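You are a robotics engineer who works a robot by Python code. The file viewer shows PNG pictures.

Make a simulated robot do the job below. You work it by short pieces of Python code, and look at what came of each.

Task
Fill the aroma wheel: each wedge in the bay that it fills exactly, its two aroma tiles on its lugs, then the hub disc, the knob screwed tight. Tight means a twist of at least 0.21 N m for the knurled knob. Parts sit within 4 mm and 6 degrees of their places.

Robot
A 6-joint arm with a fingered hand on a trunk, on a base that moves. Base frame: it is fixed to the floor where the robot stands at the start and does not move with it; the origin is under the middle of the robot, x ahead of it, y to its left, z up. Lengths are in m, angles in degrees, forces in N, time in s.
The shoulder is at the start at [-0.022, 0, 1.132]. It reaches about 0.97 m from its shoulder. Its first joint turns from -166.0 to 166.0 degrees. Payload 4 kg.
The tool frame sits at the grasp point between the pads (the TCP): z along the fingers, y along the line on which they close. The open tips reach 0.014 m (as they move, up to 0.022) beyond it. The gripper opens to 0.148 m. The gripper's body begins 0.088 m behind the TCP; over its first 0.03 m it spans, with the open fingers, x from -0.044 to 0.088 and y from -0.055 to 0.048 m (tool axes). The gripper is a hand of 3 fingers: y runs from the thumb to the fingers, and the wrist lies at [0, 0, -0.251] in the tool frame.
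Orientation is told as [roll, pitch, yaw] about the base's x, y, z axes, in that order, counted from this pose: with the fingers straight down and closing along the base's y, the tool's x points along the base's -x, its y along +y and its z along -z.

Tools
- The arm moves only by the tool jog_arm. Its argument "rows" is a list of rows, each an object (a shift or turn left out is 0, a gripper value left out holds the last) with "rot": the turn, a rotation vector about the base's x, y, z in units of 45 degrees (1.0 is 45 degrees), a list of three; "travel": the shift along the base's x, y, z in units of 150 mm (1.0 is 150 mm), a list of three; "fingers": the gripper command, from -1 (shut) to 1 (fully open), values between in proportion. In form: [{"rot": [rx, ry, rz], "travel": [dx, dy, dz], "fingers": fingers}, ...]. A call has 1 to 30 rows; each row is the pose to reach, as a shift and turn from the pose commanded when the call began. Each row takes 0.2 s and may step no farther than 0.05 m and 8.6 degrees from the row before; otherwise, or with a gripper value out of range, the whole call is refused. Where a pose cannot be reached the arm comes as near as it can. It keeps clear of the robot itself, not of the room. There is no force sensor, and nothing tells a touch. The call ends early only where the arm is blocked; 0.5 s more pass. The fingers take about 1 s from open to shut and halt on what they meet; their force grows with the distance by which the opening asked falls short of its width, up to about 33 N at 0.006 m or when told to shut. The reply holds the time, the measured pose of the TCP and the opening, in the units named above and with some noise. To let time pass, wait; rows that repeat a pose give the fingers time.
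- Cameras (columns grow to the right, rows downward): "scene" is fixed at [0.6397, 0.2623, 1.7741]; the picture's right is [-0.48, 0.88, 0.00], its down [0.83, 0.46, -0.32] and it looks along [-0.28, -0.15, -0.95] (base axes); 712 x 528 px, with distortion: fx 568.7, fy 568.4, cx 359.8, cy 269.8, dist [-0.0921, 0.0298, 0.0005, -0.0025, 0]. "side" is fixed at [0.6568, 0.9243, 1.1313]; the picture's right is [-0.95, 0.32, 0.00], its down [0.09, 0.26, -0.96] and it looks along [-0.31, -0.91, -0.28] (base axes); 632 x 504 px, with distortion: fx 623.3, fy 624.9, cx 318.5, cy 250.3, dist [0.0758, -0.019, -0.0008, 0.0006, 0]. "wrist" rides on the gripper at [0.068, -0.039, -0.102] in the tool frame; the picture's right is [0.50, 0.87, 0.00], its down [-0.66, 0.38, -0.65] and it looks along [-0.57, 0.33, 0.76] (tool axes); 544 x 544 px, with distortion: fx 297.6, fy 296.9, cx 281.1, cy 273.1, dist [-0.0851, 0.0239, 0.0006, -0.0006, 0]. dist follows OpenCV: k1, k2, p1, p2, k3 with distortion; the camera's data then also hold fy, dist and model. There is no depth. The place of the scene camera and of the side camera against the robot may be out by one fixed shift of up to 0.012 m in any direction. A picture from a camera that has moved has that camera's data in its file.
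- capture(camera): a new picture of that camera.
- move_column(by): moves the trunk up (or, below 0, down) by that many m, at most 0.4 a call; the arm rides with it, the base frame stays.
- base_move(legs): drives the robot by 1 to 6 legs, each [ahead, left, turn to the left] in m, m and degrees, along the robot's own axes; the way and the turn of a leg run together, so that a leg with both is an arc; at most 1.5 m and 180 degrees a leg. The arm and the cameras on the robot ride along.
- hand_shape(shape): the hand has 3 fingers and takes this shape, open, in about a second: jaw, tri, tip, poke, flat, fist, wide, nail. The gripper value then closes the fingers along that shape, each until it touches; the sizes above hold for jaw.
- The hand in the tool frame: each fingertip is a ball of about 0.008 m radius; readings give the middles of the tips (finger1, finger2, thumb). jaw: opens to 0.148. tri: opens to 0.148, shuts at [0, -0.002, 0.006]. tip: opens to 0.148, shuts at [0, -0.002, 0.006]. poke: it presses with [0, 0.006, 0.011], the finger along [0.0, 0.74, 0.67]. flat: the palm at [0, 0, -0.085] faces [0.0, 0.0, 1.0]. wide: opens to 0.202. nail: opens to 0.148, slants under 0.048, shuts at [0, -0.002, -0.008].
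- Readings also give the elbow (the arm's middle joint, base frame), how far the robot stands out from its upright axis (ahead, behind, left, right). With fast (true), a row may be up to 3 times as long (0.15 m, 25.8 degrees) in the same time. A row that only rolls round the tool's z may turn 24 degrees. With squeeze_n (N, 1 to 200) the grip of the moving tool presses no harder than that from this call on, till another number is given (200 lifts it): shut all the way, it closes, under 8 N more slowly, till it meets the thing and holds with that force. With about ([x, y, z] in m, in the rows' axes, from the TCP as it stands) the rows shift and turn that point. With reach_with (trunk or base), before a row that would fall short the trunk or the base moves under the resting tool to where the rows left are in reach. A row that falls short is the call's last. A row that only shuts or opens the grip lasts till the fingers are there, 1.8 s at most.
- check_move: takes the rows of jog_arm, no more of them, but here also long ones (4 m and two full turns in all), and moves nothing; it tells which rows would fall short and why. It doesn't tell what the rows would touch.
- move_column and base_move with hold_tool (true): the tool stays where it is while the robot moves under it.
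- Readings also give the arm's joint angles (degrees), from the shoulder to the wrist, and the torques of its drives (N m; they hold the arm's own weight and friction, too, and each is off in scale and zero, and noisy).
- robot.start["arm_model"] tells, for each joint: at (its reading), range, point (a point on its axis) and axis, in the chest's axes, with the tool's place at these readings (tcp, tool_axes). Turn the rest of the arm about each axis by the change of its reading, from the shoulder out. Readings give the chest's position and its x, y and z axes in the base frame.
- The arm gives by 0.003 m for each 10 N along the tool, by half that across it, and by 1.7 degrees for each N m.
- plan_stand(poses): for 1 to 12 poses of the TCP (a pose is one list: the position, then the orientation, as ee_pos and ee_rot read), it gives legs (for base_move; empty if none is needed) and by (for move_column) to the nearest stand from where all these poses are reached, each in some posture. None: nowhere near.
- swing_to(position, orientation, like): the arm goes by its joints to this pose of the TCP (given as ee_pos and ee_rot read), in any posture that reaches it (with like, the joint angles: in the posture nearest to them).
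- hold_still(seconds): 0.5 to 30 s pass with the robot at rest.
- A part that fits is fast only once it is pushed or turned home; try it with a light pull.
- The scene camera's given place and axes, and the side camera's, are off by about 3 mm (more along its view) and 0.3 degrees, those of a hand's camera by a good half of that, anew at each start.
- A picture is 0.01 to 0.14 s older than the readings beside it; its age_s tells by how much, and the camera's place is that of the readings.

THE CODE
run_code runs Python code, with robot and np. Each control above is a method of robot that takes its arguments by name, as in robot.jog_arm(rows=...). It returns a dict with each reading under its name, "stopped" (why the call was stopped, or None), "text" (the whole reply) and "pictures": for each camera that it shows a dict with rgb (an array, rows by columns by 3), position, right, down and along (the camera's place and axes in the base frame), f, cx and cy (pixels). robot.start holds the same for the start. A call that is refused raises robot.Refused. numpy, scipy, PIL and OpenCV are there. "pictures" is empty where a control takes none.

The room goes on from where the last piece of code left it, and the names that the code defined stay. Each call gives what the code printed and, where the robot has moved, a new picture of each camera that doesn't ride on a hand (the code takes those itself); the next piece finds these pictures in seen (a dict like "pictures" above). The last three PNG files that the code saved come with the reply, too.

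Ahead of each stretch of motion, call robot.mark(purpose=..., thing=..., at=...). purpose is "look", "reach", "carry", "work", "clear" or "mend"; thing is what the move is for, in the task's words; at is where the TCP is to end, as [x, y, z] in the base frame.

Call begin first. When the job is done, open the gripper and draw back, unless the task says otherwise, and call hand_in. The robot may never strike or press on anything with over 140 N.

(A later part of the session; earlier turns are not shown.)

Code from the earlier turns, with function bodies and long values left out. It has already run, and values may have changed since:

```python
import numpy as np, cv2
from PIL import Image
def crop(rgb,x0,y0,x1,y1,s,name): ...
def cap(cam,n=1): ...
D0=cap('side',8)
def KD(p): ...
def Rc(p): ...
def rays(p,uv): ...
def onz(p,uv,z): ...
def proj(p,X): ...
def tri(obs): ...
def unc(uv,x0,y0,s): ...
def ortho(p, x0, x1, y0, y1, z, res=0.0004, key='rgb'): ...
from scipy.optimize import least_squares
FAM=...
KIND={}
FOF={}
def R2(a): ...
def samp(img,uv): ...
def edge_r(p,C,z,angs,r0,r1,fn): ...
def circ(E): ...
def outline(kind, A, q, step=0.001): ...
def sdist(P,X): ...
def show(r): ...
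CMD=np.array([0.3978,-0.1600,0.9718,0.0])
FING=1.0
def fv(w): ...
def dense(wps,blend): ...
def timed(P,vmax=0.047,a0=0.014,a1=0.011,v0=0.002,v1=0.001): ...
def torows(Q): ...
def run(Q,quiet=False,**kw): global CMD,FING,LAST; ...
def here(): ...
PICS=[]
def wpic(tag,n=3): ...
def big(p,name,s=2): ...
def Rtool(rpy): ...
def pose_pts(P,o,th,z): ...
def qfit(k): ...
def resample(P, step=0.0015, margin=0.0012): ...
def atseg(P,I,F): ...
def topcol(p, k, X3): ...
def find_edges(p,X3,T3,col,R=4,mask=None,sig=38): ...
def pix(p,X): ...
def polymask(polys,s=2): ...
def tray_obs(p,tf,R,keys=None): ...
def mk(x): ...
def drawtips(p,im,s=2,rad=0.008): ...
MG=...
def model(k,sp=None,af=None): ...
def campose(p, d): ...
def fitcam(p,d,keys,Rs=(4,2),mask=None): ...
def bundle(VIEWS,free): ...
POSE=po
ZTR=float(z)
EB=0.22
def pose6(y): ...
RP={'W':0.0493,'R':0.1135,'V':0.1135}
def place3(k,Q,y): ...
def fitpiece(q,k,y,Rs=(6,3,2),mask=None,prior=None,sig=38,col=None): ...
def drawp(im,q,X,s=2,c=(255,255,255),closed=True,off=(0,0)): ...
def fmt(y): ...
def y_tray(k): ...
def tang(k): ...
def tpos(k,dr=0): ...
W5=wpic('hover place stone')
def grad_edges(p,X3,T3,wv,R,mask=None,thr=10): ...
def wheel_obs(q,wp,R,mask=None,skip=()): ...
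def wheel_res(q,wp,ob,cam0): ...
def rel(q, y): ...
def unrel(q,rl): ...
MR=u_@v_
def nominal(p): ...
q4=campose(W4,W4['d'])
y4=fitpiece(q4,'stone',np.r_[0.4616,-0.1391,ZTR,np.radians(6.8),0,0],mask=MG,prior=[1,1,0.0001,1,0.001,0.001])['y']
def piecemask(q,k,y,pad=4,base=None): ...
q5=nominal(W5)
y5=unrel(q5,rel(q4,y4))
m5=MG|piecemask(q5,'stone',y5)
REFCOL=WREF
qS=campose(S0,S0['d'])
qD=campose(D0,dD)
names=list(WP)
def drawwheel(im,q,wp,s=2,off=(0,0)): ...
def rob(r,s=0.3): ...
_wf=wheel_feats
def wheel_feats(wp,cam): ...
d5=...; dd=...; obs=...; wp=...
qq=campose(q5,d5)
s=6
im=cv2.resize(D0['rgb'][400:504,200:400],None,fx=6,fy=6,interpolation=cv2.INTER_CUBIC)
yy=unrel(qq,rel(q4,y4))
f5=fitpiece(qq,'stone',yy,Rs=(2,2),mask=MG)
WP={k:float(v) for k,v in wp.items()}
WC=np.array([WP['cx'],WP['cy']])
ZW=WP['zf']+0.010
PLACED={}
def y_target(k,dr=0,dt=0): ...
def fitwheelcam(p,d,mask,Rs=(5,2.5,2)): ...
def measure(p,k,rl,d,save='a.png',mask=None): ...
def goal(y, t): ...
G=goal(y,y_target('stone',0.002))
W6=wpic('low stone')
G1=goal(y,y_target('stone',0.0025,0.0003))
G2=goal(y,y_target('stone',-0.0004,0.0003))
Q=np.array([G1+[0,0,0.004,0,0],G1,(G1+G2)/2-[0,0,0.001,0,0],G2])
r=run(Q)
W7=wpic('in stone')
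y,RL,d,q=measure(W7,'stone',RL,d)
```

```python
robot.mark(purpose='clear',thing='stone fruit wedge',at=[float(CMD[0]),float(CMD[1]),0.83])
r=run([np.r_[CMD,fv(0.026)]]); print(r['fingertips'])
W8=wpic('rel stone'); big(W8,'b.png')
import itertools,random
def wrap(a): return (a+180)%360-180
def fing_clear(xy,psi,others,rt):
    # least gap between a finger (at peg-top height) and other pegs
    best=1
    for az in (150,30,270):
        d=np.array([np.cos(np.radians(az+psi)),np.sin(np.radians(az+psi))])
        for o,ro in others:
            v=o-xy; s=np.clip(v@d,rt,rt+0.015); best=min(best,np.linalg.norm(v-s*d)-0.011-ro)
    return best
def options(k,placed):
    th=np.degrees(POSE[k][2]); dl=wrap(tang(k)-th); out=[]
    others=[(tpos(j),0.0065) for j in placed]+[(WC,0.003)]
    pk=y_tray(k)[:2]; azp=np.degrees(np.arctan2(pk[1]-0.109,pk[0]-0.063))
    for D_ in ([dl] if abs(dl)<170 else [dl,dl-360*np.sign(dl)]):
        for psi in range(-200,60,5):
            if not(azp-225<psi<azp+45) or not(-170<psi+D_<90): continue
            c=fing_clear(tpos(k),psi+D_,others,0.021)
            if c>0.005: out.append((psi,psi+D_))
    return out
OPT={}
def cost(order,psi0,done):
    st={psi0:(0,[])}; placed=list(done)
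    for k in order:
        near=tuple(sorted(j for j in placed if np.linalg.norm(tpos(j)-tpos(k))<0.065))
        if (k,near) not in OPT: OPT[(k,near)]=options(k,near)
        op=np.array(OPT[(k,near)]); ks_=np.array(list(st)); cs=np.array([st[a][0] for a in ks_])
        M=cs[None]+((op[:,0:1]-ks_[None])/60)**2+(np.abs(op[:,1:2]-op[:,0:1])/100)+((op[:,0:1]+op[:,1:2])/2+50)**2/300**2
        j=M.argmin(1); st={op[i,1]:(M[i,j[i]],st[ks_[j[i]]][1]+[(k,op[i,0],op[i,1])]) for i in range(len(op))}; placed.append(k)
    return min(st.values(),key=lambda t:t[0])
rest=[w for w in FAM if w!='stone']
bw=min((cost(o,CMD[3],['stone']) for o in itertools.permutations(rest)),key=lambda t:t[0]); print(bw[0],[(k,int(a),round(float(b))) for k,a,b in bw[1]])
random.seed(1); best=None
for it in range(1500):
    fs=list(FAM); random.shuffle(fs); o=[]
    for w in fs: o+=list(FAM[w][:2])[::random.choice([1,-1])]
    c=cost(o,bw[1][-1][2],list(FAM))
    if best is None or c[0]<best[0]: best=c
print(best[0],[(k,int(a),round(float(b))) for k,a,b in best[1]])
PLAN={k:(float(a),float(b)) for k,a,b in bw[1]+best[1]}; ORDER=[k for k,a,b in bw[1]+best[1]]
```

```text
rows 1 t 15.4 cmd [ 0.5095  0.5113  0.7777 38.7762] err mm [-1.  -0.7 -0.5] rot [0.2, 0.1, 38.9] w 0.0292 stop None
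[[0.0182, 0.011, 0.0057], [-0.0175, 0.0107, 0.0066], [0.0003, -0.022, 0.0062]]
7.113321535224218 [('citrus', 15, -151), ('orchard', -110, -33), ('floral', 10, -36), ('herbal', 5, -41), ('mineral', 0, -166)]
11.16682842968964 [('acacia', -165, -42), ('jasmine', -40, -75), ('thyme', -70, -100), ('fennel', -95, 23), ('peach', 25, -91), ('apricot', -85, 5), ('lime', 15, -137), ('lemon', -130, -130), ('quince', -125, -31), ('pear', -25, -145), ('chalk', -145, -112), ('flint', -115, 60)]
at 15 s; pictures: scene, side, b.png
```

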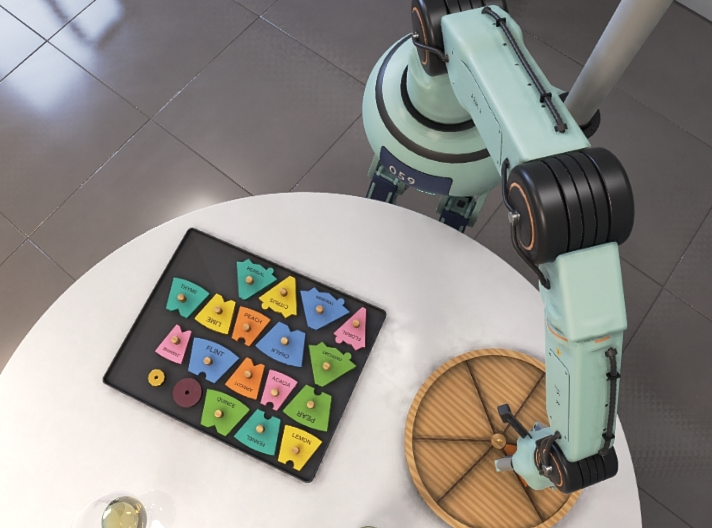

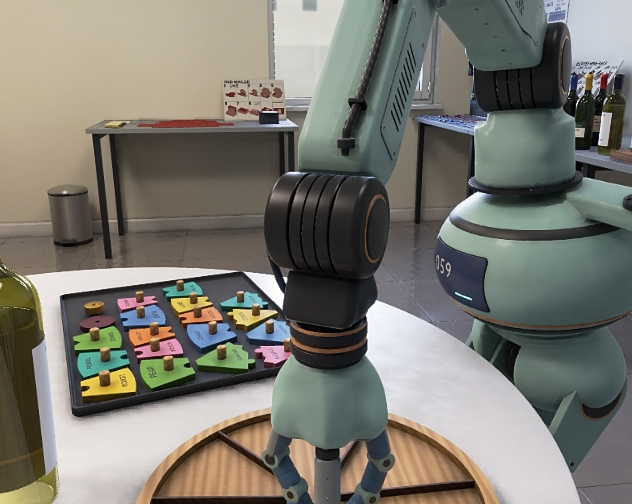

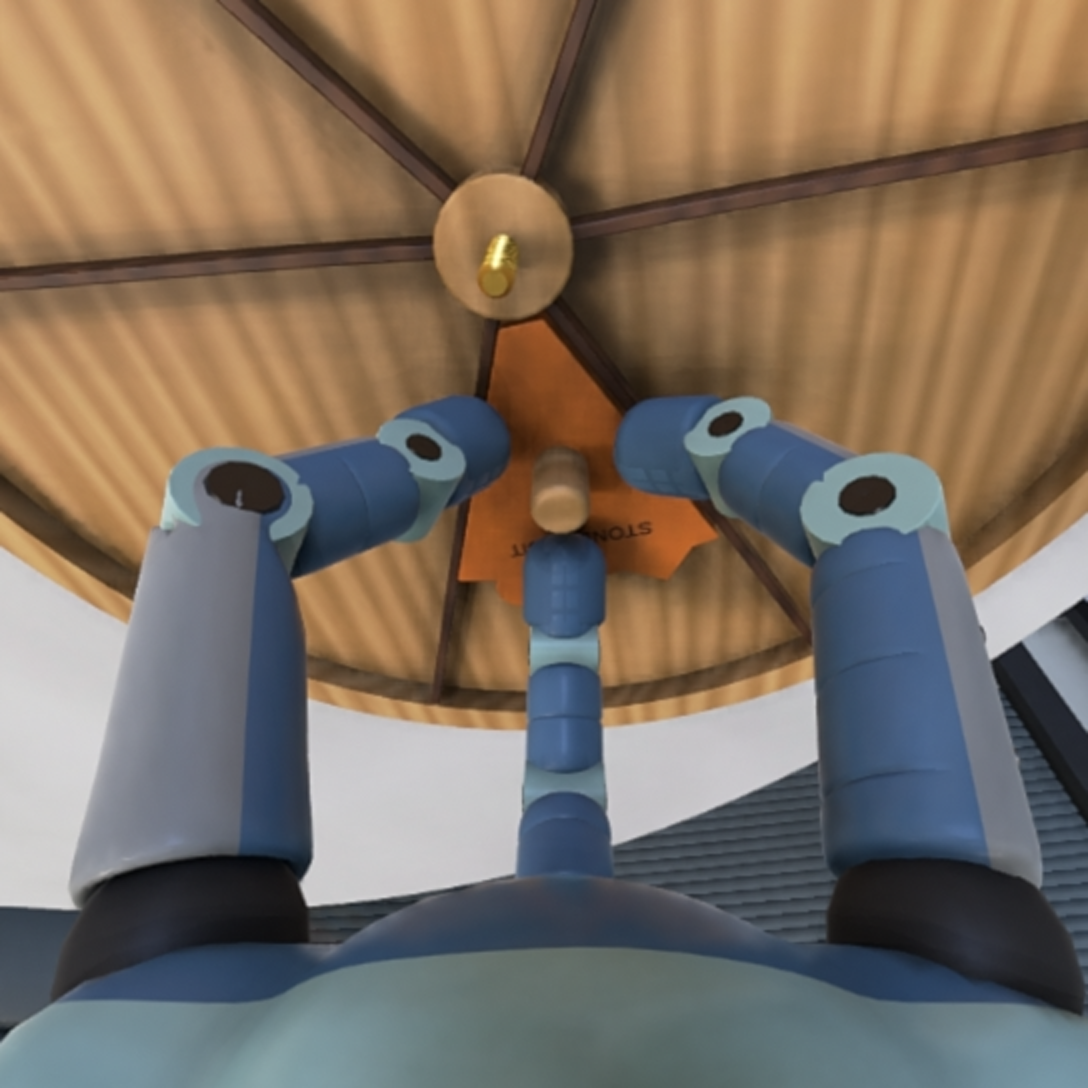

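```python
MR26=polymask([[(150,445),(370,420),(440,388),(515,405),(518,470),(425,550),(305,585),(325,900),(510,900),(515,528),(612,528),(620,880),(810,880),(800,575),(700,510),(608,470),(615,395),(775,388),(840,445),(950,455),(1050,880),(1088,1088),(0,1088),(60,880)]])|(np.arange(544)[:,None]>430)
def check_placed(p,k,y,d):
    q,d,n,mad,sd=fitwheelcam(p,d,MR26|piecemask(campose(nominal(p),d),k,y),Rs=(2.5,2)); p['d']=d
    y0=np.r_[y[:2],ZW,y[3],0,0]
    f6=fitpiece(q,k,y0,Rs=(3,2),mask=MR26); f=fitpiece(q,k,y0,Rs=(3,2),mask=MR26,prior=[1,1,0.00002,1,0.0002,0.0002])
    t=y_target(k); e=f['y']-t; er=R2(t[3]).T@e[:2]; PLACED[k]=f['y']
    print('PLACED',k,'radial %.2f tangential %.2f yaw %.2f'%(er[0]*1000,er[1]*1000,wrap(np.degrees(e[3]))),'mad %.2f'%f['mad'],f['inl'],f['n'],'| free z %.2f tilt'%((f6['y'][2]-ZW)*1000),np.round(np.degrees(f6['y'][4:]),2))
check_placed(W8,'stone',y,d)
NAME={k:(k+' wedge' if KIND[k]=='W' else k+' aroma tile') for k in KIND}; NAME['stone']='stone fruit wedge'
GDATA=[(np.array([0.4617,-0.1372]),-35,np.array([0.08,-1.98])*1e-3)]
for p in (W5,W6,W7): GDATA.append((p['cmd'][:2],p['cmd'][3],p['y'][:2]-p['cmd'][:2]))
def boff(xy,psi):
    # where the grip's centre lands against the commanded TCP: shift + small turn/scale + tool offset (ridge fit)
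    def row(xy,psi):
        v=(np.array(xy)-[0.55,0.15])/0.3; c,s=np.cos(np.radians(psi)),np.sin(np.radians(psi))
        return np.array([[1,0,-v[1],v[0],c,-s,v[0],v[1]],[0,1,v[0],v[1],s,c,-v[1],v[0]]])
    A=np.concatenate([row(a,b) for a,b,c in GDATA]); b=np.concatenate([c for a,b,c in GDATA])
    sig=np.array([3,3,1.5,0.7,0.5,0.5,0.5,0.5])*1e-3
    x=np.linalg.solve(A.T@A/0.0005**2+np.diag(1/sig**2),A.T@b/0.0005**2)
    return row(xy,psi)@x
ZG=0.7692
def reach(k,psi,zt=0.816):
    pk=y_tray(k)[:2]; g=pk-boff(pk,psi); h=here(); w=fv(0.026)
    Q=timed(dense([h,[h[0],h[1],zt,h[3],w],[g[0],g[1],zt-0.006,psi,w],[g[0],g[1],ZG,psi,w]],[(zt-h[2]-0.017,0.06),(0.06,0.021)]))
    Q=np.r_[Q,[np.r_[Q[-1,:4],-1]]]
    robot.mark(purpose='reach',thing=NAME[k],at=[float(g[0]),float(g[1]),ZG])
    r=run(Q,squeeze_n=12); print(r['fingertips'])
    p=wpic('grip '+k); return p
LEFT=[k for k in KIND if k!='stone']
def gripped(p,k,save='b.png'):
    p['mask']=MG; qn=nominal(p); others=[j for j in LEFT if j!=k]
    d=np.zeros(6); rl=None
    if len(others)>=1:
        qn['mask']=MG|piecemask(qn,k,y_tray(k),pad=5)
        try:
            d,ob,m=fitcam2(qn,np.zeros(6),others); print('tray cam d',np.round(d[:3]*1000,2),np.round(np.degrees(d[3:]),2),'n',ob,'mad %.2f'%m)
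        except Exception as e: print('no tray fit',e)
    q=campose(qn,d); p['d']=d
    y0=y_tray(k); y0[2]=ZTR+ZB
    f=fitpiece(q,k,y0,Rs=(8,4,2,2),mask=MG,prior=[1,1,0.0001,1,0.001,0.001]); y=f['y']
    f6=fitpiece(q,k,y,Rs=(2,),mask=MG)
    print('grip',fmt(y),'moved',np.round((y-y_tray(k))[:2]*1000,2),'turned %.2f'%wrap(np.degrees(y[3]-y0[3])),f['inl'],f['n'],'mad %.2f'%f['mad'],'| free',fmt(f6['y']))
    rl=rel(q,y); print('peg in cam',np.round(rl[1]*1000,2),'off cmd',np.round((y[:3]-p['cmd'][:3])*1000,2)); p['y']=y; p['k']=k
    if save:
        s=3; im=cv2.resize(p['rgb'][100:380,130:440],None,fx=s,fy=s,interpolation=cv2.INTER_CUBIC); im=(255*(im/255.)**0.8).astype(np.uint8)
        drawp(im,q,place3(k,model(k),y),s,off=(130,100))
        for e in f['E']: cv2.circle(im,tuple(np.round((e-(130,100)+0.5)*s-0.5).astype(int).tolist()),1,(255,0,0),-1)
        Image.fromarray(im).save(save)
    return y,rl
ZB=0.0003
def fitcam2(p,d,keys,Rs=(8,4,2)):
    for R in Rs:
        q=campose(p,d); ob=[]
        for k in keys:
            P=model(k); I,F=resample(P); Q,U=atseg(P,I,F); x=POSE[k]
            X=pose_pts(Q,x[:2],x[2],ZTR); T=np.c_[U@R2(x[2]).T,np.zeros(len(U))]
            Xc=(X-q['position'])@Rc(q).T; vis=(Xc[:,2]>0.02)&(np.hypot(Xc[:,0],Xc[:,1])<1.5*Xc[:,2])
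            if vis.sum()<10: continue
            X=X[vis]; T=T[vis]; col=topcol(q,k,X)
            if col is None: continue
            E,nv,ok,_=find_edges(q,X,T,col,R,p.get('mask')); ob.append((X[ok],E[ok],nv[ok]))
        X,E,nv=[np.concatenate(a) for a in zip(*ob)]
        r=least_squares(lambda y:np.r_[rob(((proj(campose(p,y),X)-E)*nv).sum(1)+EB,0.3 if R<3 else 1.2),y[:3]/[0.002,0.002,0.0007]*0.4,y[3:]/0.004*0.4],d,x_scale=1e-3); d=r.x
    return d,len(X),np.median(np.abs(r.fun))
print('ref peg in cam',rel(q4,y4)[1]*1000, RL[1]*1000)
k='citrus'; p=reach(k,PLAN[k][0]); y,RL=gripped(p,k)
```

```text
PLACED stone radial -0.26 tangential -0.52 yaw -0.06 mad 0.06 114 114 | free z -0.37 tilt [-0.07  0.01]
ref peg in cam [ -0.5203 -19.071  139.506 ] [ -0.7793 -19.0801 139.8622]
rows 17 t 19.7 cmd [ 0.4495 -0.0027  0.7692 15.    ] err mm [ 0.6 -0.9 -0.1] rot [0.0, 0.2, 14.8] w 0.0221 stop None
[[0.0103, 0.0062, 0.0022], [-0.0091, 0.0063, 0.0024], [-0.0009, -0.0134, 0.0031]]
tray cam d [-0.82 -0.34 -0.3 ] [-0.03 -0.08  0.06] n 841 mad 0.09
grip xyz [450.17  -4.1  752.02] yaw 4.61 tilt [0.03 0.  ] moved [-0.15  0.12] turned 0.13 84 86 mad 0.11 | free xyz [449.7   -4.87 753.83] yaw 5.20 tilt [-0.05  1.56]
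peg in cam [ -0.63 -18.55 138.94] off cmd [  0.68  -1.44 -17.18]
at 20 s; pictures: scene, side, b.png
```

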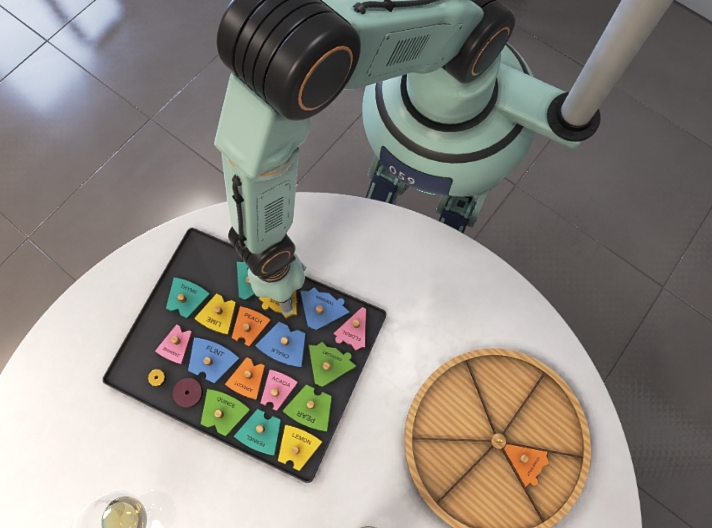

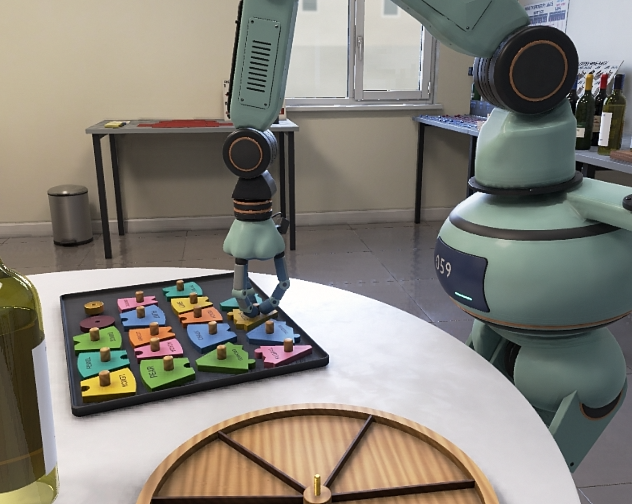

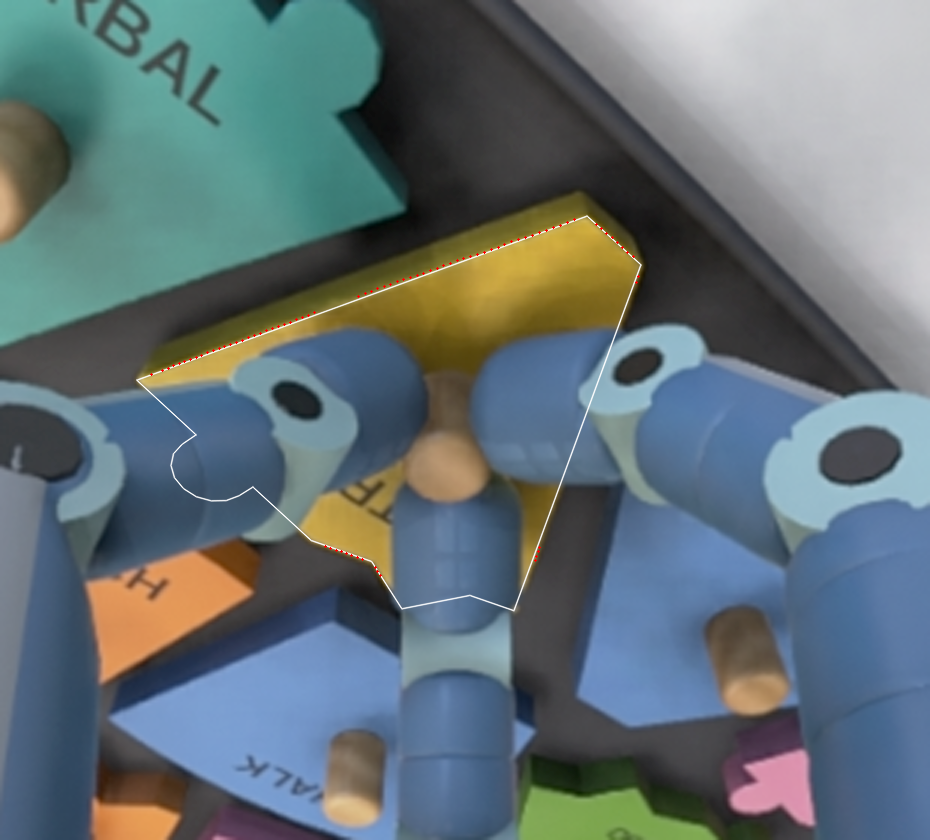

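```python
D=cap('side',4); crop(D['rgb'],210,260,300,345,12,'a.png'); crop(D0['rgb'],210,260,300,345,12,'c.png')
q=campose(nominal(p),p['d']); f6=fitpiece(q,k,y,Rs=(2,2),mask=MG); print(fmt(f6['y']),f6['mad'],f6['sd'][:3]*1000,np.degrees(f6['sd'][3:]))
s=6; im=cv2.resize(p['rgb'][150:320,170:370],None,fx=s,fy=s,interpolation=cv2.INTER_CUBIC); im=(255*(im/255.)**0.8).astype(np.uint8)
for yy,c in ((y,(255,0,0)),(f6['y'],(255,255,255))):
    drawp(im,q,np.array([yy[:3]+pose6(yy)@[0.006*np.cos(a),0.006*np.sin(a),0.0165] for a in np.arange(0,6.3,0.2)]),s,c=c,off=(170,150))
Image.fromarray(im).save('b.png')
print(LAST['text'])
```

```text
xyz [449.67  -4.91 753.92] yaw 5.22 tilt [-0.12  1.63] 0.08826399883074496 [0.4225 0.7983 1.5871] [0.3477 0.9764 1.1442]
time: 19.7
ee_pos: [0.4501, -0.0036, 0.7691]
ee_rot: [0.0, 0.2, 14.8]
grip_width: 0.0221
shape: jaw
fingertips: [[0.0103, 0.0062, 0.0022], [-0.0091, 0.0063, 0.0024], [-0.0009, -0.0134, 0.0031]]
joint angles: [15.6, 41.5, 0.0, 121.5, 9.8, 10.3, -130.1]
joint torques: [0.27, -17.93, 0.15, -2.16, -0.11, 0.02, -0.05]
elbow: [0.3592, 0.0338, 1.3527]
joints allow a turn about the tool's z of: [300.0, -40.0]
trunk travel left (down, up): [-0.281, 0.036]
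robot x, y, heading: [0.0863, 0.1073, 0.1]
stands out: [0.42, 0.273, 0.336, 0.26]
chest position: [0.0329, 0.1089, 1.1357]
chest axes: [[0.9921, 0.0, -0.1252], [0.0, 1.0, 0.0], [0.1252, 0.0, 0.9921]]
at 20 s; pictures: a.png, c.png, b.png
```

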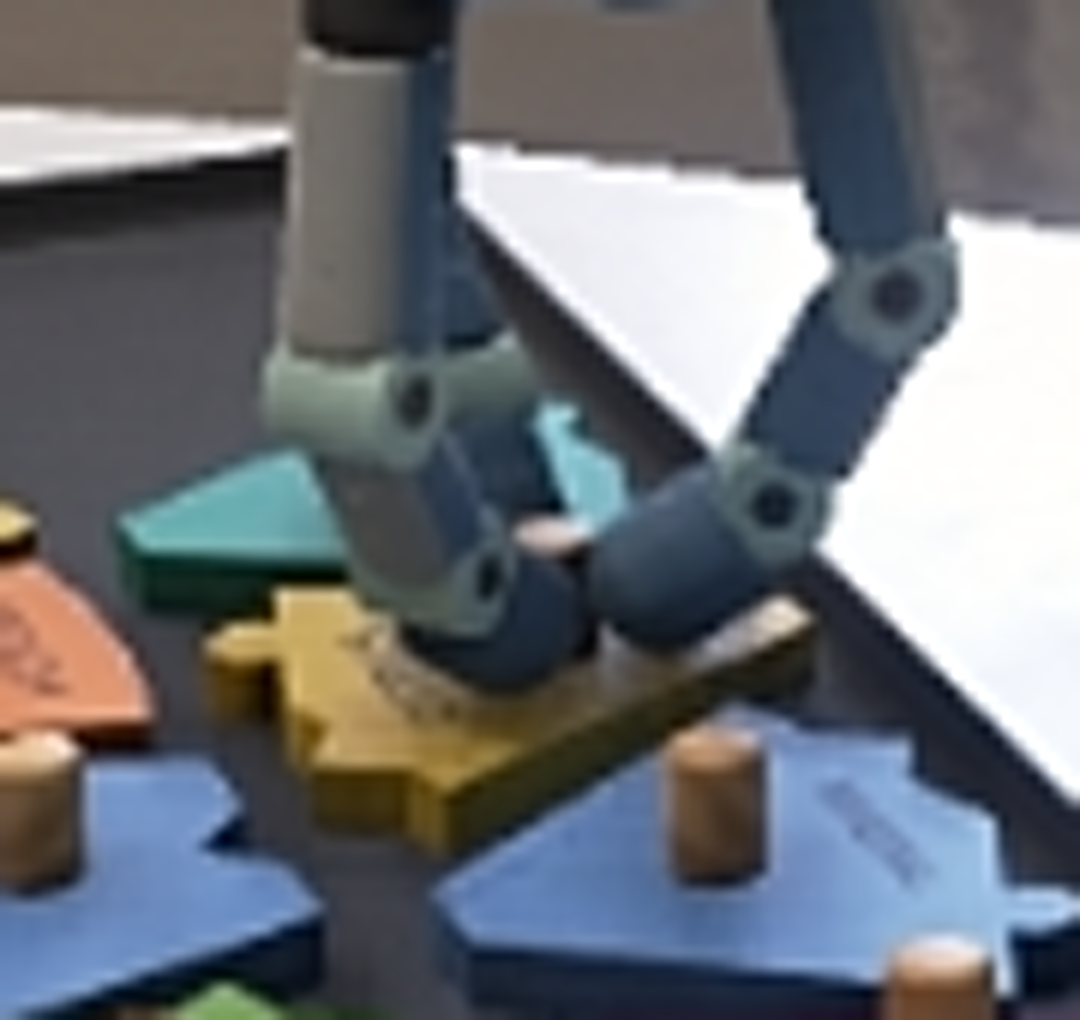

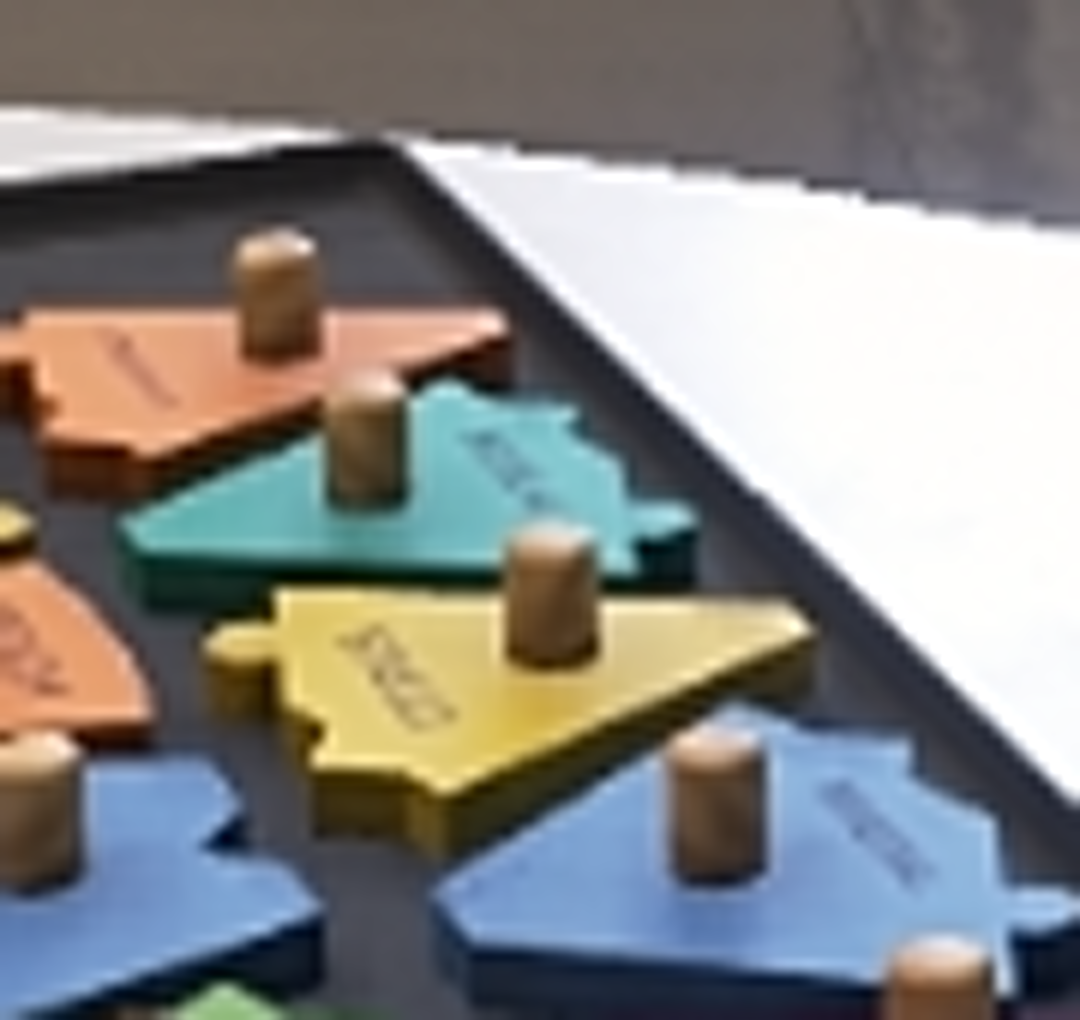

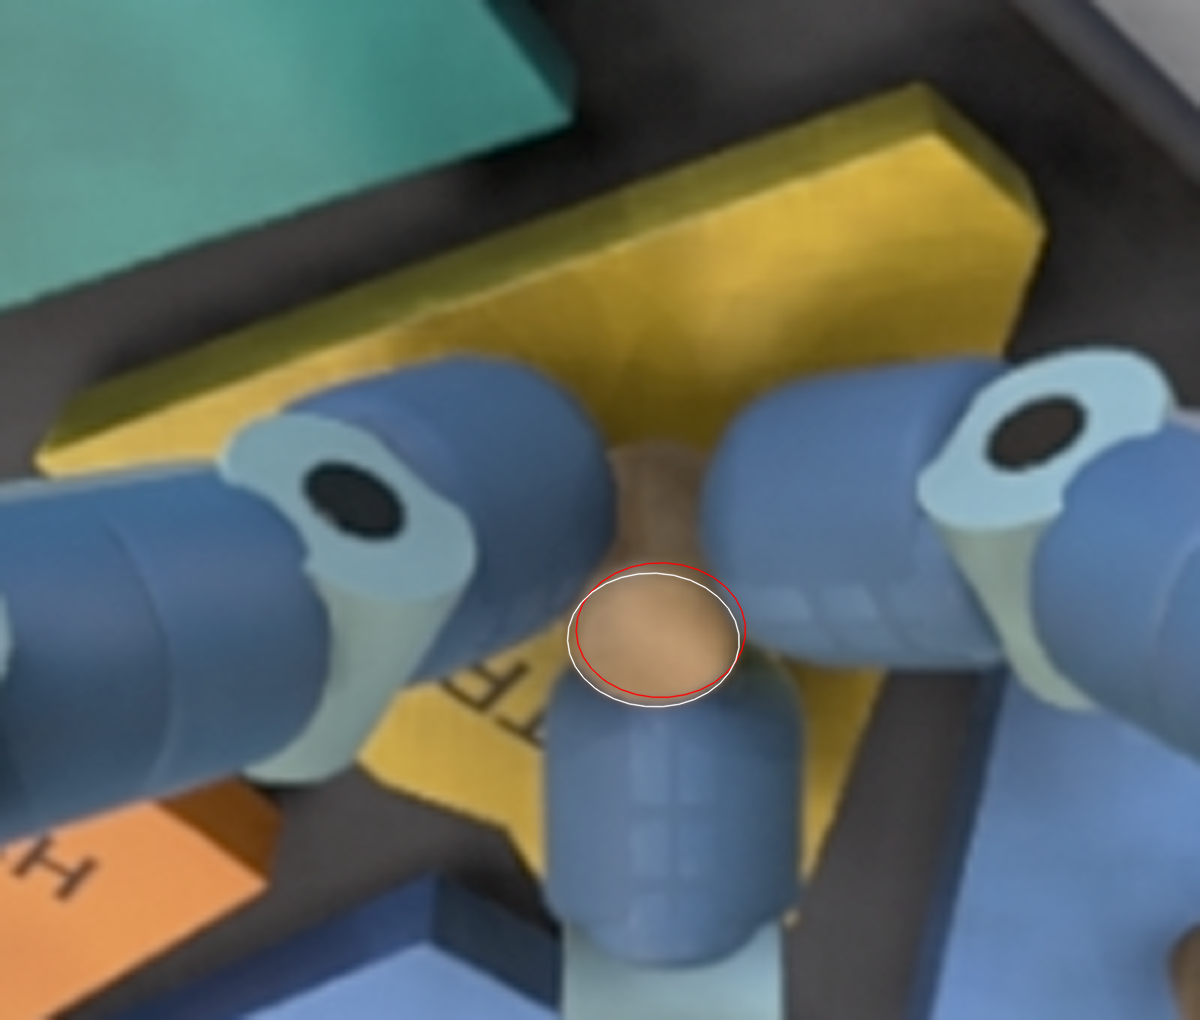

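```python
GDATA.append((p['cmd'][:2],p['cmd'][3],y[:2]-p['cmd'][:2]))
ZG=0.772
def carry(k,y,psi_plan,dr,hz,bow=None):
    t=y_target(k,dr); h=here(); dl=wrap(np.degrees(t[3]-y[3])); psi=h[3]+dl; psi+=360*round((psi_plan-psi)/360)
    g=t[:2]-boff(t[:2],psi); z=h[2]+ZW-y[2]+hz; zt=h[2]+0.060
    if bow is None: wps=[h,np.r_[h[:2],zt,h[3:]],[g[0],g[1],zt,psi,-1],[g[0],g[1],z,psi,-1]]; bl=[(0.030,0.07),(0.05,min(0.03,zt-z-0.006))]
    else: wps=[h,np.r_[h[:2],zt,h[3:]],[bow[0],bow[1],zt,h[3]+(psi-h[3])*bow[2],-1],[g[0],g[1],zt,psi,-1],[g[0],g[1],z,psi,-1]]; bl=[(0.030,0.07),(0.3,0.3),(0.05,min(0.03,zt-z-0.006))]
    Q=timed(dense(wps,bl))
    dist=np.linalg.norm(Q[:,:2]-[0.765,0.348],axis=1).min(); assert dist>0.15,dist
    c=robot.check_move(rows=torows(Q))['text']; assert c.startswith('every'),c
    robot.mark(purpose='carry',thing=NAME[k],at=[float(g[0]),float(g[1]),float(z-hz)])
    r=run(Q); print(r['fingertips'])
    if k in LEFT: LEFT.remove(k)
    return wpic('hover '+k)
p=carry(k,y,PLAN[k][1],0.004,0.013)
y,RL,d,q=measure(p,k,RL,np.zeros(6)+[0.001,0,0,0,0,0])
```

```text
rows 26 t 25.3 cmd [   0.4521    0.4461    0.7912 -151.0563] err mm [-0.4 -1.1 -0.7] rot [0.0, 0.0, -151.0] w 0.0205 stop None
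[[0.0099, 0.0051, 0.0016], [-0.0101, 0.0047, 0.0019], [0.0001, -0.0141, 0.0042]]
Traceback (most recent call last):
  File "code25", line 17, in <module>
    y,RL,d,q=measure(p,k,RL,np.zeros(6)+[0.001,0,0,0,0,0])
             ~~~~~~~^^^^^^^^^^^^^^^^^^^^^^^^^^^^^^^^^^^^^^
  File "code20", line 19, in measure
    f=fitpiece(qn,k,y,Rs=(4,2,2),mask=mask,prior=[1,1,0.0001,1,0.001,0.001]); rl2=rel(qn,f['y'])
                                                                                         ~^^^^^
TypeError: 'NoneType' object is not subscriptable
at 25 s; pictures: scene, side
```

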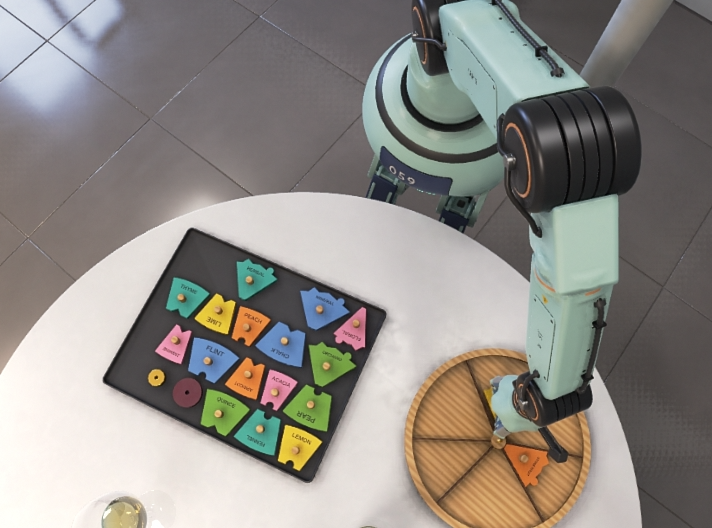

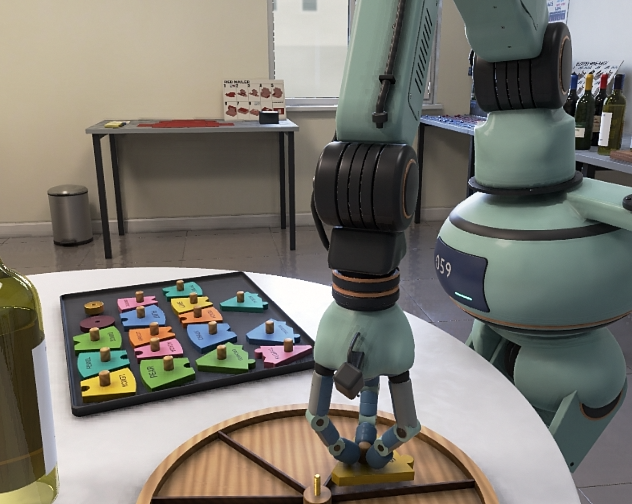

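```python
qn=nominal(p); y=unrel(qn,RL)
s=3; im=cv2.resize(p['rgb'][40:400,100:470],None,fx=s,fy=s,interpolation=cv2.INTER_CUBIC)
drawwheel(im,qn,WP,s,(100,40)); drawp(im,qn,place3(k,model(k),y),s,off=(100,40)); Image.fromarray(im).save('a.png')
D=cap('side',4); crop(D['rgb'],295,404,445,504,8,'b.png')
print(p['rgb'][180:200:4,280:320:8])
```

```text
[[[ 74  56  16]
  [ 80  58  17]
  [ 86  65  14]
  [114  93  29]
  [128 103  32]]

 [[ 82  61  17]
  [ 93  75  21]
  [ 99  82  24]
  [105  87  25]
  [117  95  31]]

 [[ 89  74  24]
  [ 91  75  23]
  [ 91  75  21]
  [ 98  81  24]
  [107  88  28]]

 [[ 77  64  19]
  [ 81  67  21]
  [ 85  70  21]
  [ 83  67  19]
  [ 92  76  24]]

 [[ 70  58  17]
  [ 72  60  20]
  [ 66  54  14]
  [ 62  50  13]
  [ 73  60  18]]]
at 25 s; pictures: a.png, b.png
```

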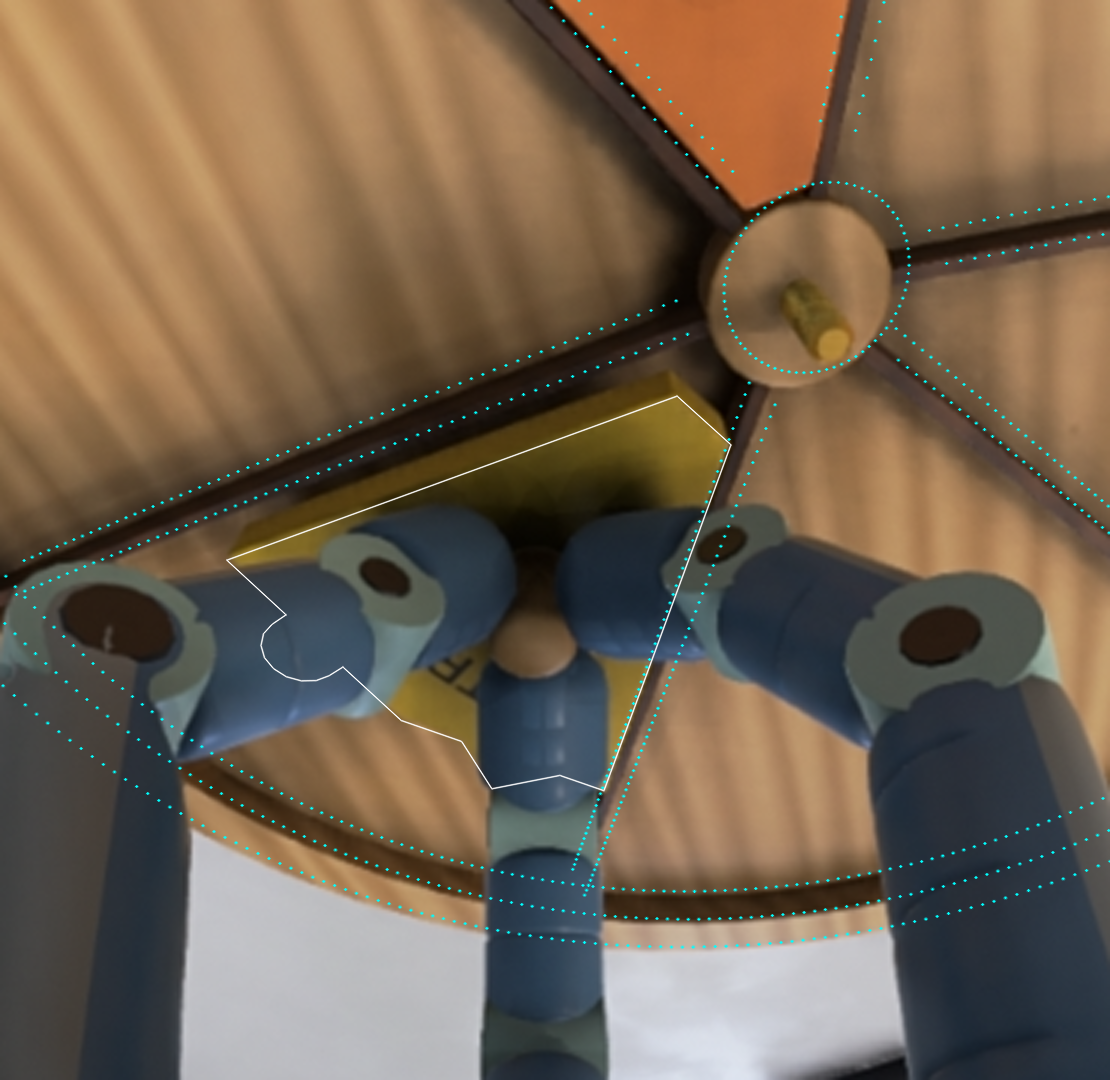

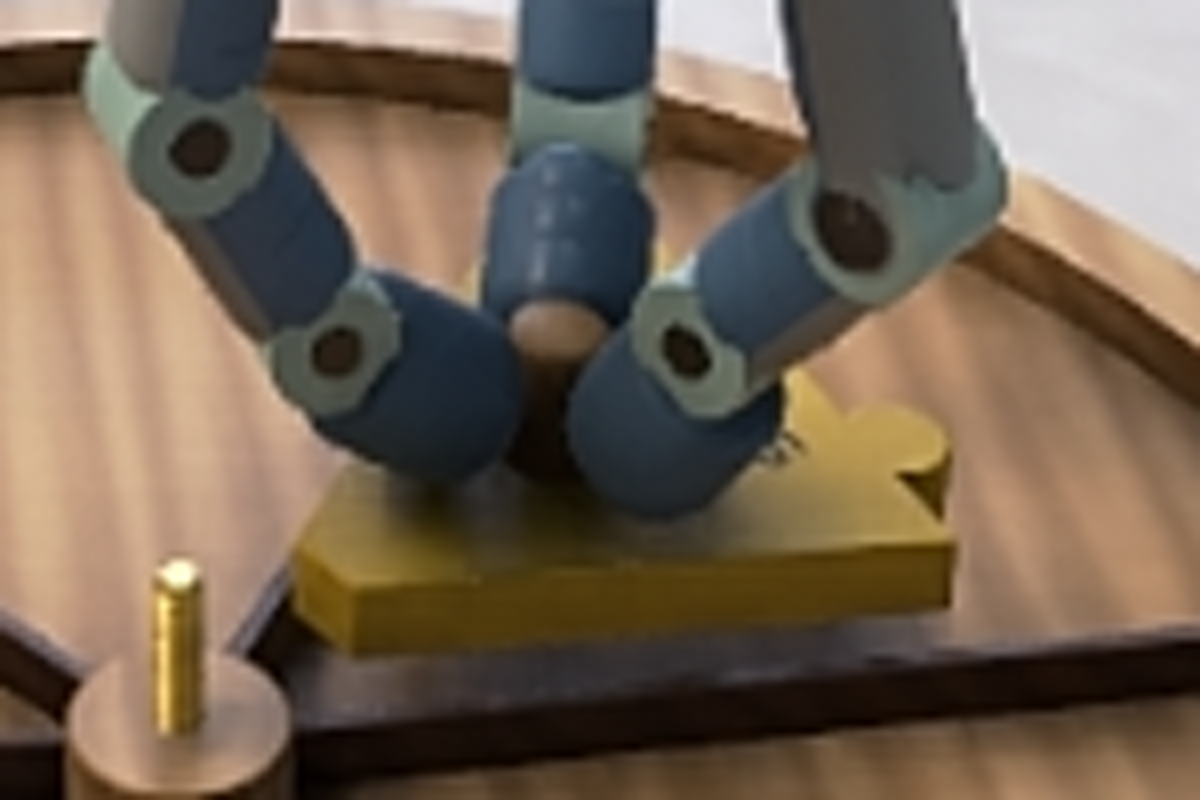

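```python
MT=np.array([0.0667,-0.0379,-0.1004])
def nominal(p):
    Rt=Rtool([0,0,p['cmd'][3]]); q=dict(p); b=p.setdefault('b',np.r_[boff(p['cmd'][:2],p['cmd'][3]),0])
    q['position']=p['cmd'][:3]+b+Rt@MT; q['right'],q['down'],q['along']=MR@Rt.T; return q
def chroma(a): return a/np.maximum(np.linalg.norm(a,axis=-1,keepdims=True),1e-6)
def hue_edges(p,X3,T3,cref,R,mask,crease):
    uv=proj(p,X3); tv=proj(p,X3+T3*0.0005)-uv; tv/=np.linalg.norm(tv,axis=1,keepdims=True); nv=np.c_[-tv[:,1],tv[:,0]]
    ts=np.arange(-R-3,R+3.01,0.25)
    V=sum(samp(p['f32'],uv[:,None]+ts[None,:,None]*nv[:,None]+a*tv[:,None]) for a in (-0.9,0,0.9))/3
    Xc=(X3-p['position'])@Rc(p).T
    bad=np.isnan(V).any((1,2))|(Xc[:,2]<0.02)|(np.hypot(Xc[:,0],Xc[:,1])>1.5*Xc[:,2]); V=np.nan_to_num(V)
    w=7; ci=V[:,:-2*w]; co=V[:,2*w:]; tt=ts[w:-w]
    di=np.linalg.norm(chroma(ci)-cref,axis=2); do=np.linalg.norm(chroma(co)-cref,axis=2)
    Li=np.linalg.norm(ci,axis=2); Lo=np.linalg.norm(co,axis=2)
    G=np.linalg.norm(V[:,w+2:-w+2]-V[:,w-2:-w-2],axis=2)
    ins=np.exp(-(di/0.085)**2/2)*(Li>45)
    sil=(do>di+0.05)&(do>0.09); drop=(Lo<0.78*Li)
    good=np.where(crease[:,None]==1,drop,np.where(crease[:,None]==2,sil|drop,sil))
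    sc=G*ins*good; sc[:,np.abs(tt)>R]=0; sc=np.minimum(sc,25+0.15*sc)*np.exp(-(tt/(R*1.3))**2/2)
    j=sc.argmax(1); t=np.zeros(len(uv)); ok=np.zeros(len(uv),bool)
    for i in range(len(uv)):
        if bad[i] or sc[i,j[i]]<4: continue
        jj=j[i]
        while jj+1<G.shape[1]-1 and G[i,jj+1]>G[i,jj]: jj+=1
        while jj-1>0 and G[i,jj-1]>G[i,jj]: jj-=1
        if abs(jj-j[i])>5: continue
        a=max(jj-3,0); b=min(jj+4,G.shape[1]); ww=np.clip(G[i,a:b]-0.6*G[i,jj],0,None)
        t[i]=(ww*tt[a:b]).sum()/ww.sum()-EB*np.clip((Li[i,jj]-Lo[i,jj])/(Li[i,jj]+Lo[i,jj])/0.5,-1.2,1.2); ok[i]=abs(t[i])<R
    E=uv+t[:,None]*nv
    if mask is not None: ok&=~mask[np.clip(np.round(E[:,1]).astype(int),0,mask.shape[0]-1),np.clip(np.round(E[:,0]).astype(int),0,mask.shape[1]-1)]
    return E,nv,ok
TH=0.010
def piece_obs(q,k,y,R,mask,bottom=True,step=0.0008):
    P=model(k); I,F=resample(P,step); Q,U=atseg(P,I,F); Rm=pose6(y); L=np.c_[Q-[RP[KIND[k]],0],np.zeros(len(Q))]
    X=L@Rm.T+y[:3]; T=np.c_[U,np.zeros(len(U))]@Rm.T; N=np.c_[U[:,1],-U[:,0],np.zeros(len(U))]@Rm.T
    v=q['position']-X; fc=(v*N).sum(1)/v[:,2]; wpx=fc*TH*q['f']/np.linalg.norm(v,axis=1)*0.8
    top=(wpx<0.3)|(wpx>2.5); cr=np.where(wpx>2.5,1,0 if bottom else 2)
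    Ls=[L[top]]; Ts=[T[top]]; cs=[cr[top]]
    if bottom:
        b=wpx>2.5; Lb=L[b]-[0,0,TH]; poly=proj(q,place3(k,P,y)).astype(np.float32)
        if len(Lb):
            out=np.array([cv2.pointPolygonTest(poly,(float(a),float(c)),True)<-2 for a,c in proj(q,Lb@Rm.T+y[:3])])
            Ls.append(Lb[out]); Ts.append(T[b][out]); cs.append(np.zeros(out.sum(),int))
    L=np.concatenate(Ls); T=np.concatenate(Ts); cr=np.concatenate(cs)
    E,nv,ok=hue_edges(q,L@Rm.T+y[:3],T,chroma(REFCOL[FOF[k]]),R,mask,cr)
    return L[ok],E[ok],nv[ok]
def fitpiece2(q,k,y,Rs=(5,3,2),mask=None,prior=None,bottom=True,y0=None):
    y=np.array(y,float); y0=y.copy() if y0 is None else y0; prior=np.array(prior if prior is not None else [1,1,1,1,1,1.])
    for R in Rs:
        L,E,nv=piece_obs(q,k,y,R,mask,bottom)
        if len(L)<8: return None
        res=lambda y:((proj(q,L@pose6(y).T+y[:3])-E)*nv).sum(1)
        r=least_squares(lambda y:np.r_[rob(res(y),0.3 if R<3 else 1.0),(y-y0)/prior*0.5],y,x_scale=[1e-3]*3+[0.02]*3); y=r.x
    e=res(y); J=r.jac; cov=np.linalg.pinv(J.T@J)*0.5**2
    return dict(y=y,n=len(e),inl=int((np.abs(e)<0.6).sum()),mad=float(np.median(np.abs(e))),sd=np.sqrt(np.diag(cov)),E=E,res=e)
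# test on earlier pictures where the piece is known to lie flat
for tag,kk in (('grip stone','stone'),('grip citrus','citrus')):
    pp=[a for a in PICS if a['tag']==tag][0]
    qq=campose(pp,pp['d']) if kk=='stone' else None
    if qq is None:
        qn=nominal(pp); qn['mask']=MG|piecemask(qn,kk,y_tray(kk),pad=5); dd_,_,_=fitcam2(qn,np.zeros(6),LEFT); qq=campose(qn,dd_); pp['d']=dd_; print(dd_[:3]*1000,np.degrees(dd_[3:]))
    f=fitpiece2(qq,kk,y4 if kk=='stone' else pp['y'],mask=MG); print(tag,fmt(f['y']),f['inl'],f['n'],f['mad'],f['sd'][:3]*1000,np.degrees(f['sd'][3:]))
    f=fitpiece2(qq,kk,f['y'],mask=MG,prior=[1,1,0.0004,1,0.006,0.006],y0=y_tray(kk)+[0,0,0.0002,0,0,0]); print('   ',fmt(f['y']),f['inl'],f['n'],f['mad'],rel(qq,f['y'])[1]*1000)
RL=rel(qq,f['y'])
def showfit(p,q,k,y,f,save,wheel=True):
    s=3; im=cv2.resize(p['rgb'][40:400,100:470],None,fx=s,fy=s,interpolation=cv2.INTER_CUBIC); im=(255*(im/255.)**0.7).astype(np.uint8)
    if wheel: drawwheel(im,q,WP,s,(100,40))
    drawp(im,q,place3(k,model(k),y),s,off=(100,40))
    for e,rs in zip(f['E'],f['res']): cv2.circle(im,tuple(np.round((e-(100,40)+0.5)*s-0.5).astype(int).tolist()),1,(255,0,0) if abs(rs)<0.6 else (255,0,255),-1)
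    Image.fromarray(im).save(save)
def fitwheelcam(p,d,mask,Rs=(9,5,2.5,2),use_pieces=True):
    q0_=nominal(p); d=np.array(d,float); d0=d.copy()
    for R in Rs:
        q=campose(q0_,d); m=mask.copy(); po=[]
        for kk,yy in PLACED.items():
            if np.min((place3(kk,model(kk),yy)-q['position'])@Rc(q)[2])<0.03: continue
            m|=piecemask(q,kk,yy,pad=3)
            if use_pieces:
                L,E,nv=piece_obs(q,kk,yy,R,mask,bottom=False,step=0.002)
                if len(L): po.append((L@pose6(yy).T+yy[:3],E,nv))
        ob=wheel_obs(q,WP,R,m); cam0=q['position']
        PX,PE,PN=[np.concatenate(a) for a in zip(*po)] if po else (np.zeros((0,3)),np.zeros((0,2)),np.zeros((0,2)))
        def fr(x):
            qq=campose(q0_,x); return np.r_[wheel_res(qq,WP,ob,cam0)+0.19,((proj(qq,PX)-PE)*PN).sum(1)]
        r=least_squares(lambda x:np.r_[rob(fr(x),0.3 if R<3 else 1.2),(x-d0)[:3]/0.003*0.4,(x-d0)[3:]/0.005*0.4],d,x_scale=1e-3); d=r.x
    sd=np.sqrt(np.diag(np.linalg.inv(r.jac.T@r.jac)))*0.4
    return campose(q0_,d),d,(len(r.fun)-6-len(PX),len(PX)),float(np.median(np.abs(fr(d)))),sd
def measure(p,k,rl,d,save='a.png',bottom=True):
    qn=nominal(p); y=unrel(qn,rl)
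    f=fitpiece2(qn,k,y,Rs=(5,3,2),mask=MG,prior=[0.002,0.002,0.0004,0.05,0.007,0.007],bottom=bottom); rl2=rel(qn,f['y'])
    f6=fitpiece2(qn,k,f['y'],Rs=(2,),mask=MG,bottom=bottom)
    q,d,n,mad,sd=fitwheelcam(p,d,MG|piecemask(qn,k,f['y'])); p['d']=d
    print('in hand moved',np.round((f['y']-y)[:3]*1000,2),np.round(np.degrees((f['y']-y)[3:]),2),'peg in cam',np.round(rl2[1]*1000,2))
    y=unrel(q,rl2); p['y']=y; p['k']=k; p['q']={a:q[a] for a in ('position','right','down','along')}
    print('cam d',np.round(d[:3]*1000,2),np.round(np.degrees(d[3:]),2),'n',n,'mad %.2f'%mad,'sd',np.round(sd[:3]*1000,2))
    print('piece',fmt(y),'n',f['n'],f['inl'],'mad %.2f'%f['mad'],'sd',np.round(f['sd'][:3]*1000,2),'| free:',fmt(unrel(q,rel(qn,f6['y']))))
    t=y_target(k); e=(y-t); a=t[3]; er=R2(a).T@e[:2]
    print('OFF target: radial %.2f tangential %.2f z %.2f yaw %.2f'%(er[0]*1000,er[1]*1000,e[2]*1000,(np.degrees(e[3])+180)%360-180))
    if save: showfit(p,q,k,y,f,save)
    return y,rl2,d,q
y,RL,d,q=measure(p,k,RL,np.zeros(6))
```

```text
grip stone xyz [ 461.85 -139.18  752.06] yaw 6.91 tilt [-0.39 -0.08] 146 151 0.09509686506390064 [0.1448 0.0397 0.3342] [0.0878 0.1874 0.3091]
    xyz [ 461.88 -139.18  751.99] yaw 6.92 tilt [-0.28 -0.12] 147 151 0.08348177788009933 [ -0.5134 -19.1199 139.7226]
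[-0.0088 -0.0872 -0.2997] [-0.0253 -0.0789  0.0576]
grip citrus xyz [450.32  -3.52 751.15] yaw 4.56 tilt [ 1.44 -0.59] 226 231 0.0846867461150197 [0.0659 0.1189 0.2727] [0.1403 0.216  0.336 ]
    xyz [450.23  -3.67 751.53] yaw 4.58 tilt [ 1.03 -0.34] 217 229 0.11929688560565685 [ -0.3677 -18.6084 139.5301]
in hand moved [-0.16  0.38 -0.19] [ 0.13 -0.32 -0.46] peg in cam [ -0.7  -18.92 139.51]
cam d [-1.07  2.74 -0.04] [-0.12  0.15  0.03] n (600, 42) mad 0.11 sd [0.06 0.04 0.05]
piece xyz [453.38 447.62 773.83] yaw -161.37 tilt [-1.52 -0.31] n 187 187 mad 0.08 sd [0.05 0.09 0.21] | free: xyz [453.36 447.65 773.88] yaw -161.26 tilt [-1.69 -0.61]
OFF target: radial 4.43 tangential -2.62 z 12.77 yaw 0.08
at 25 s; pictures: a.png
```

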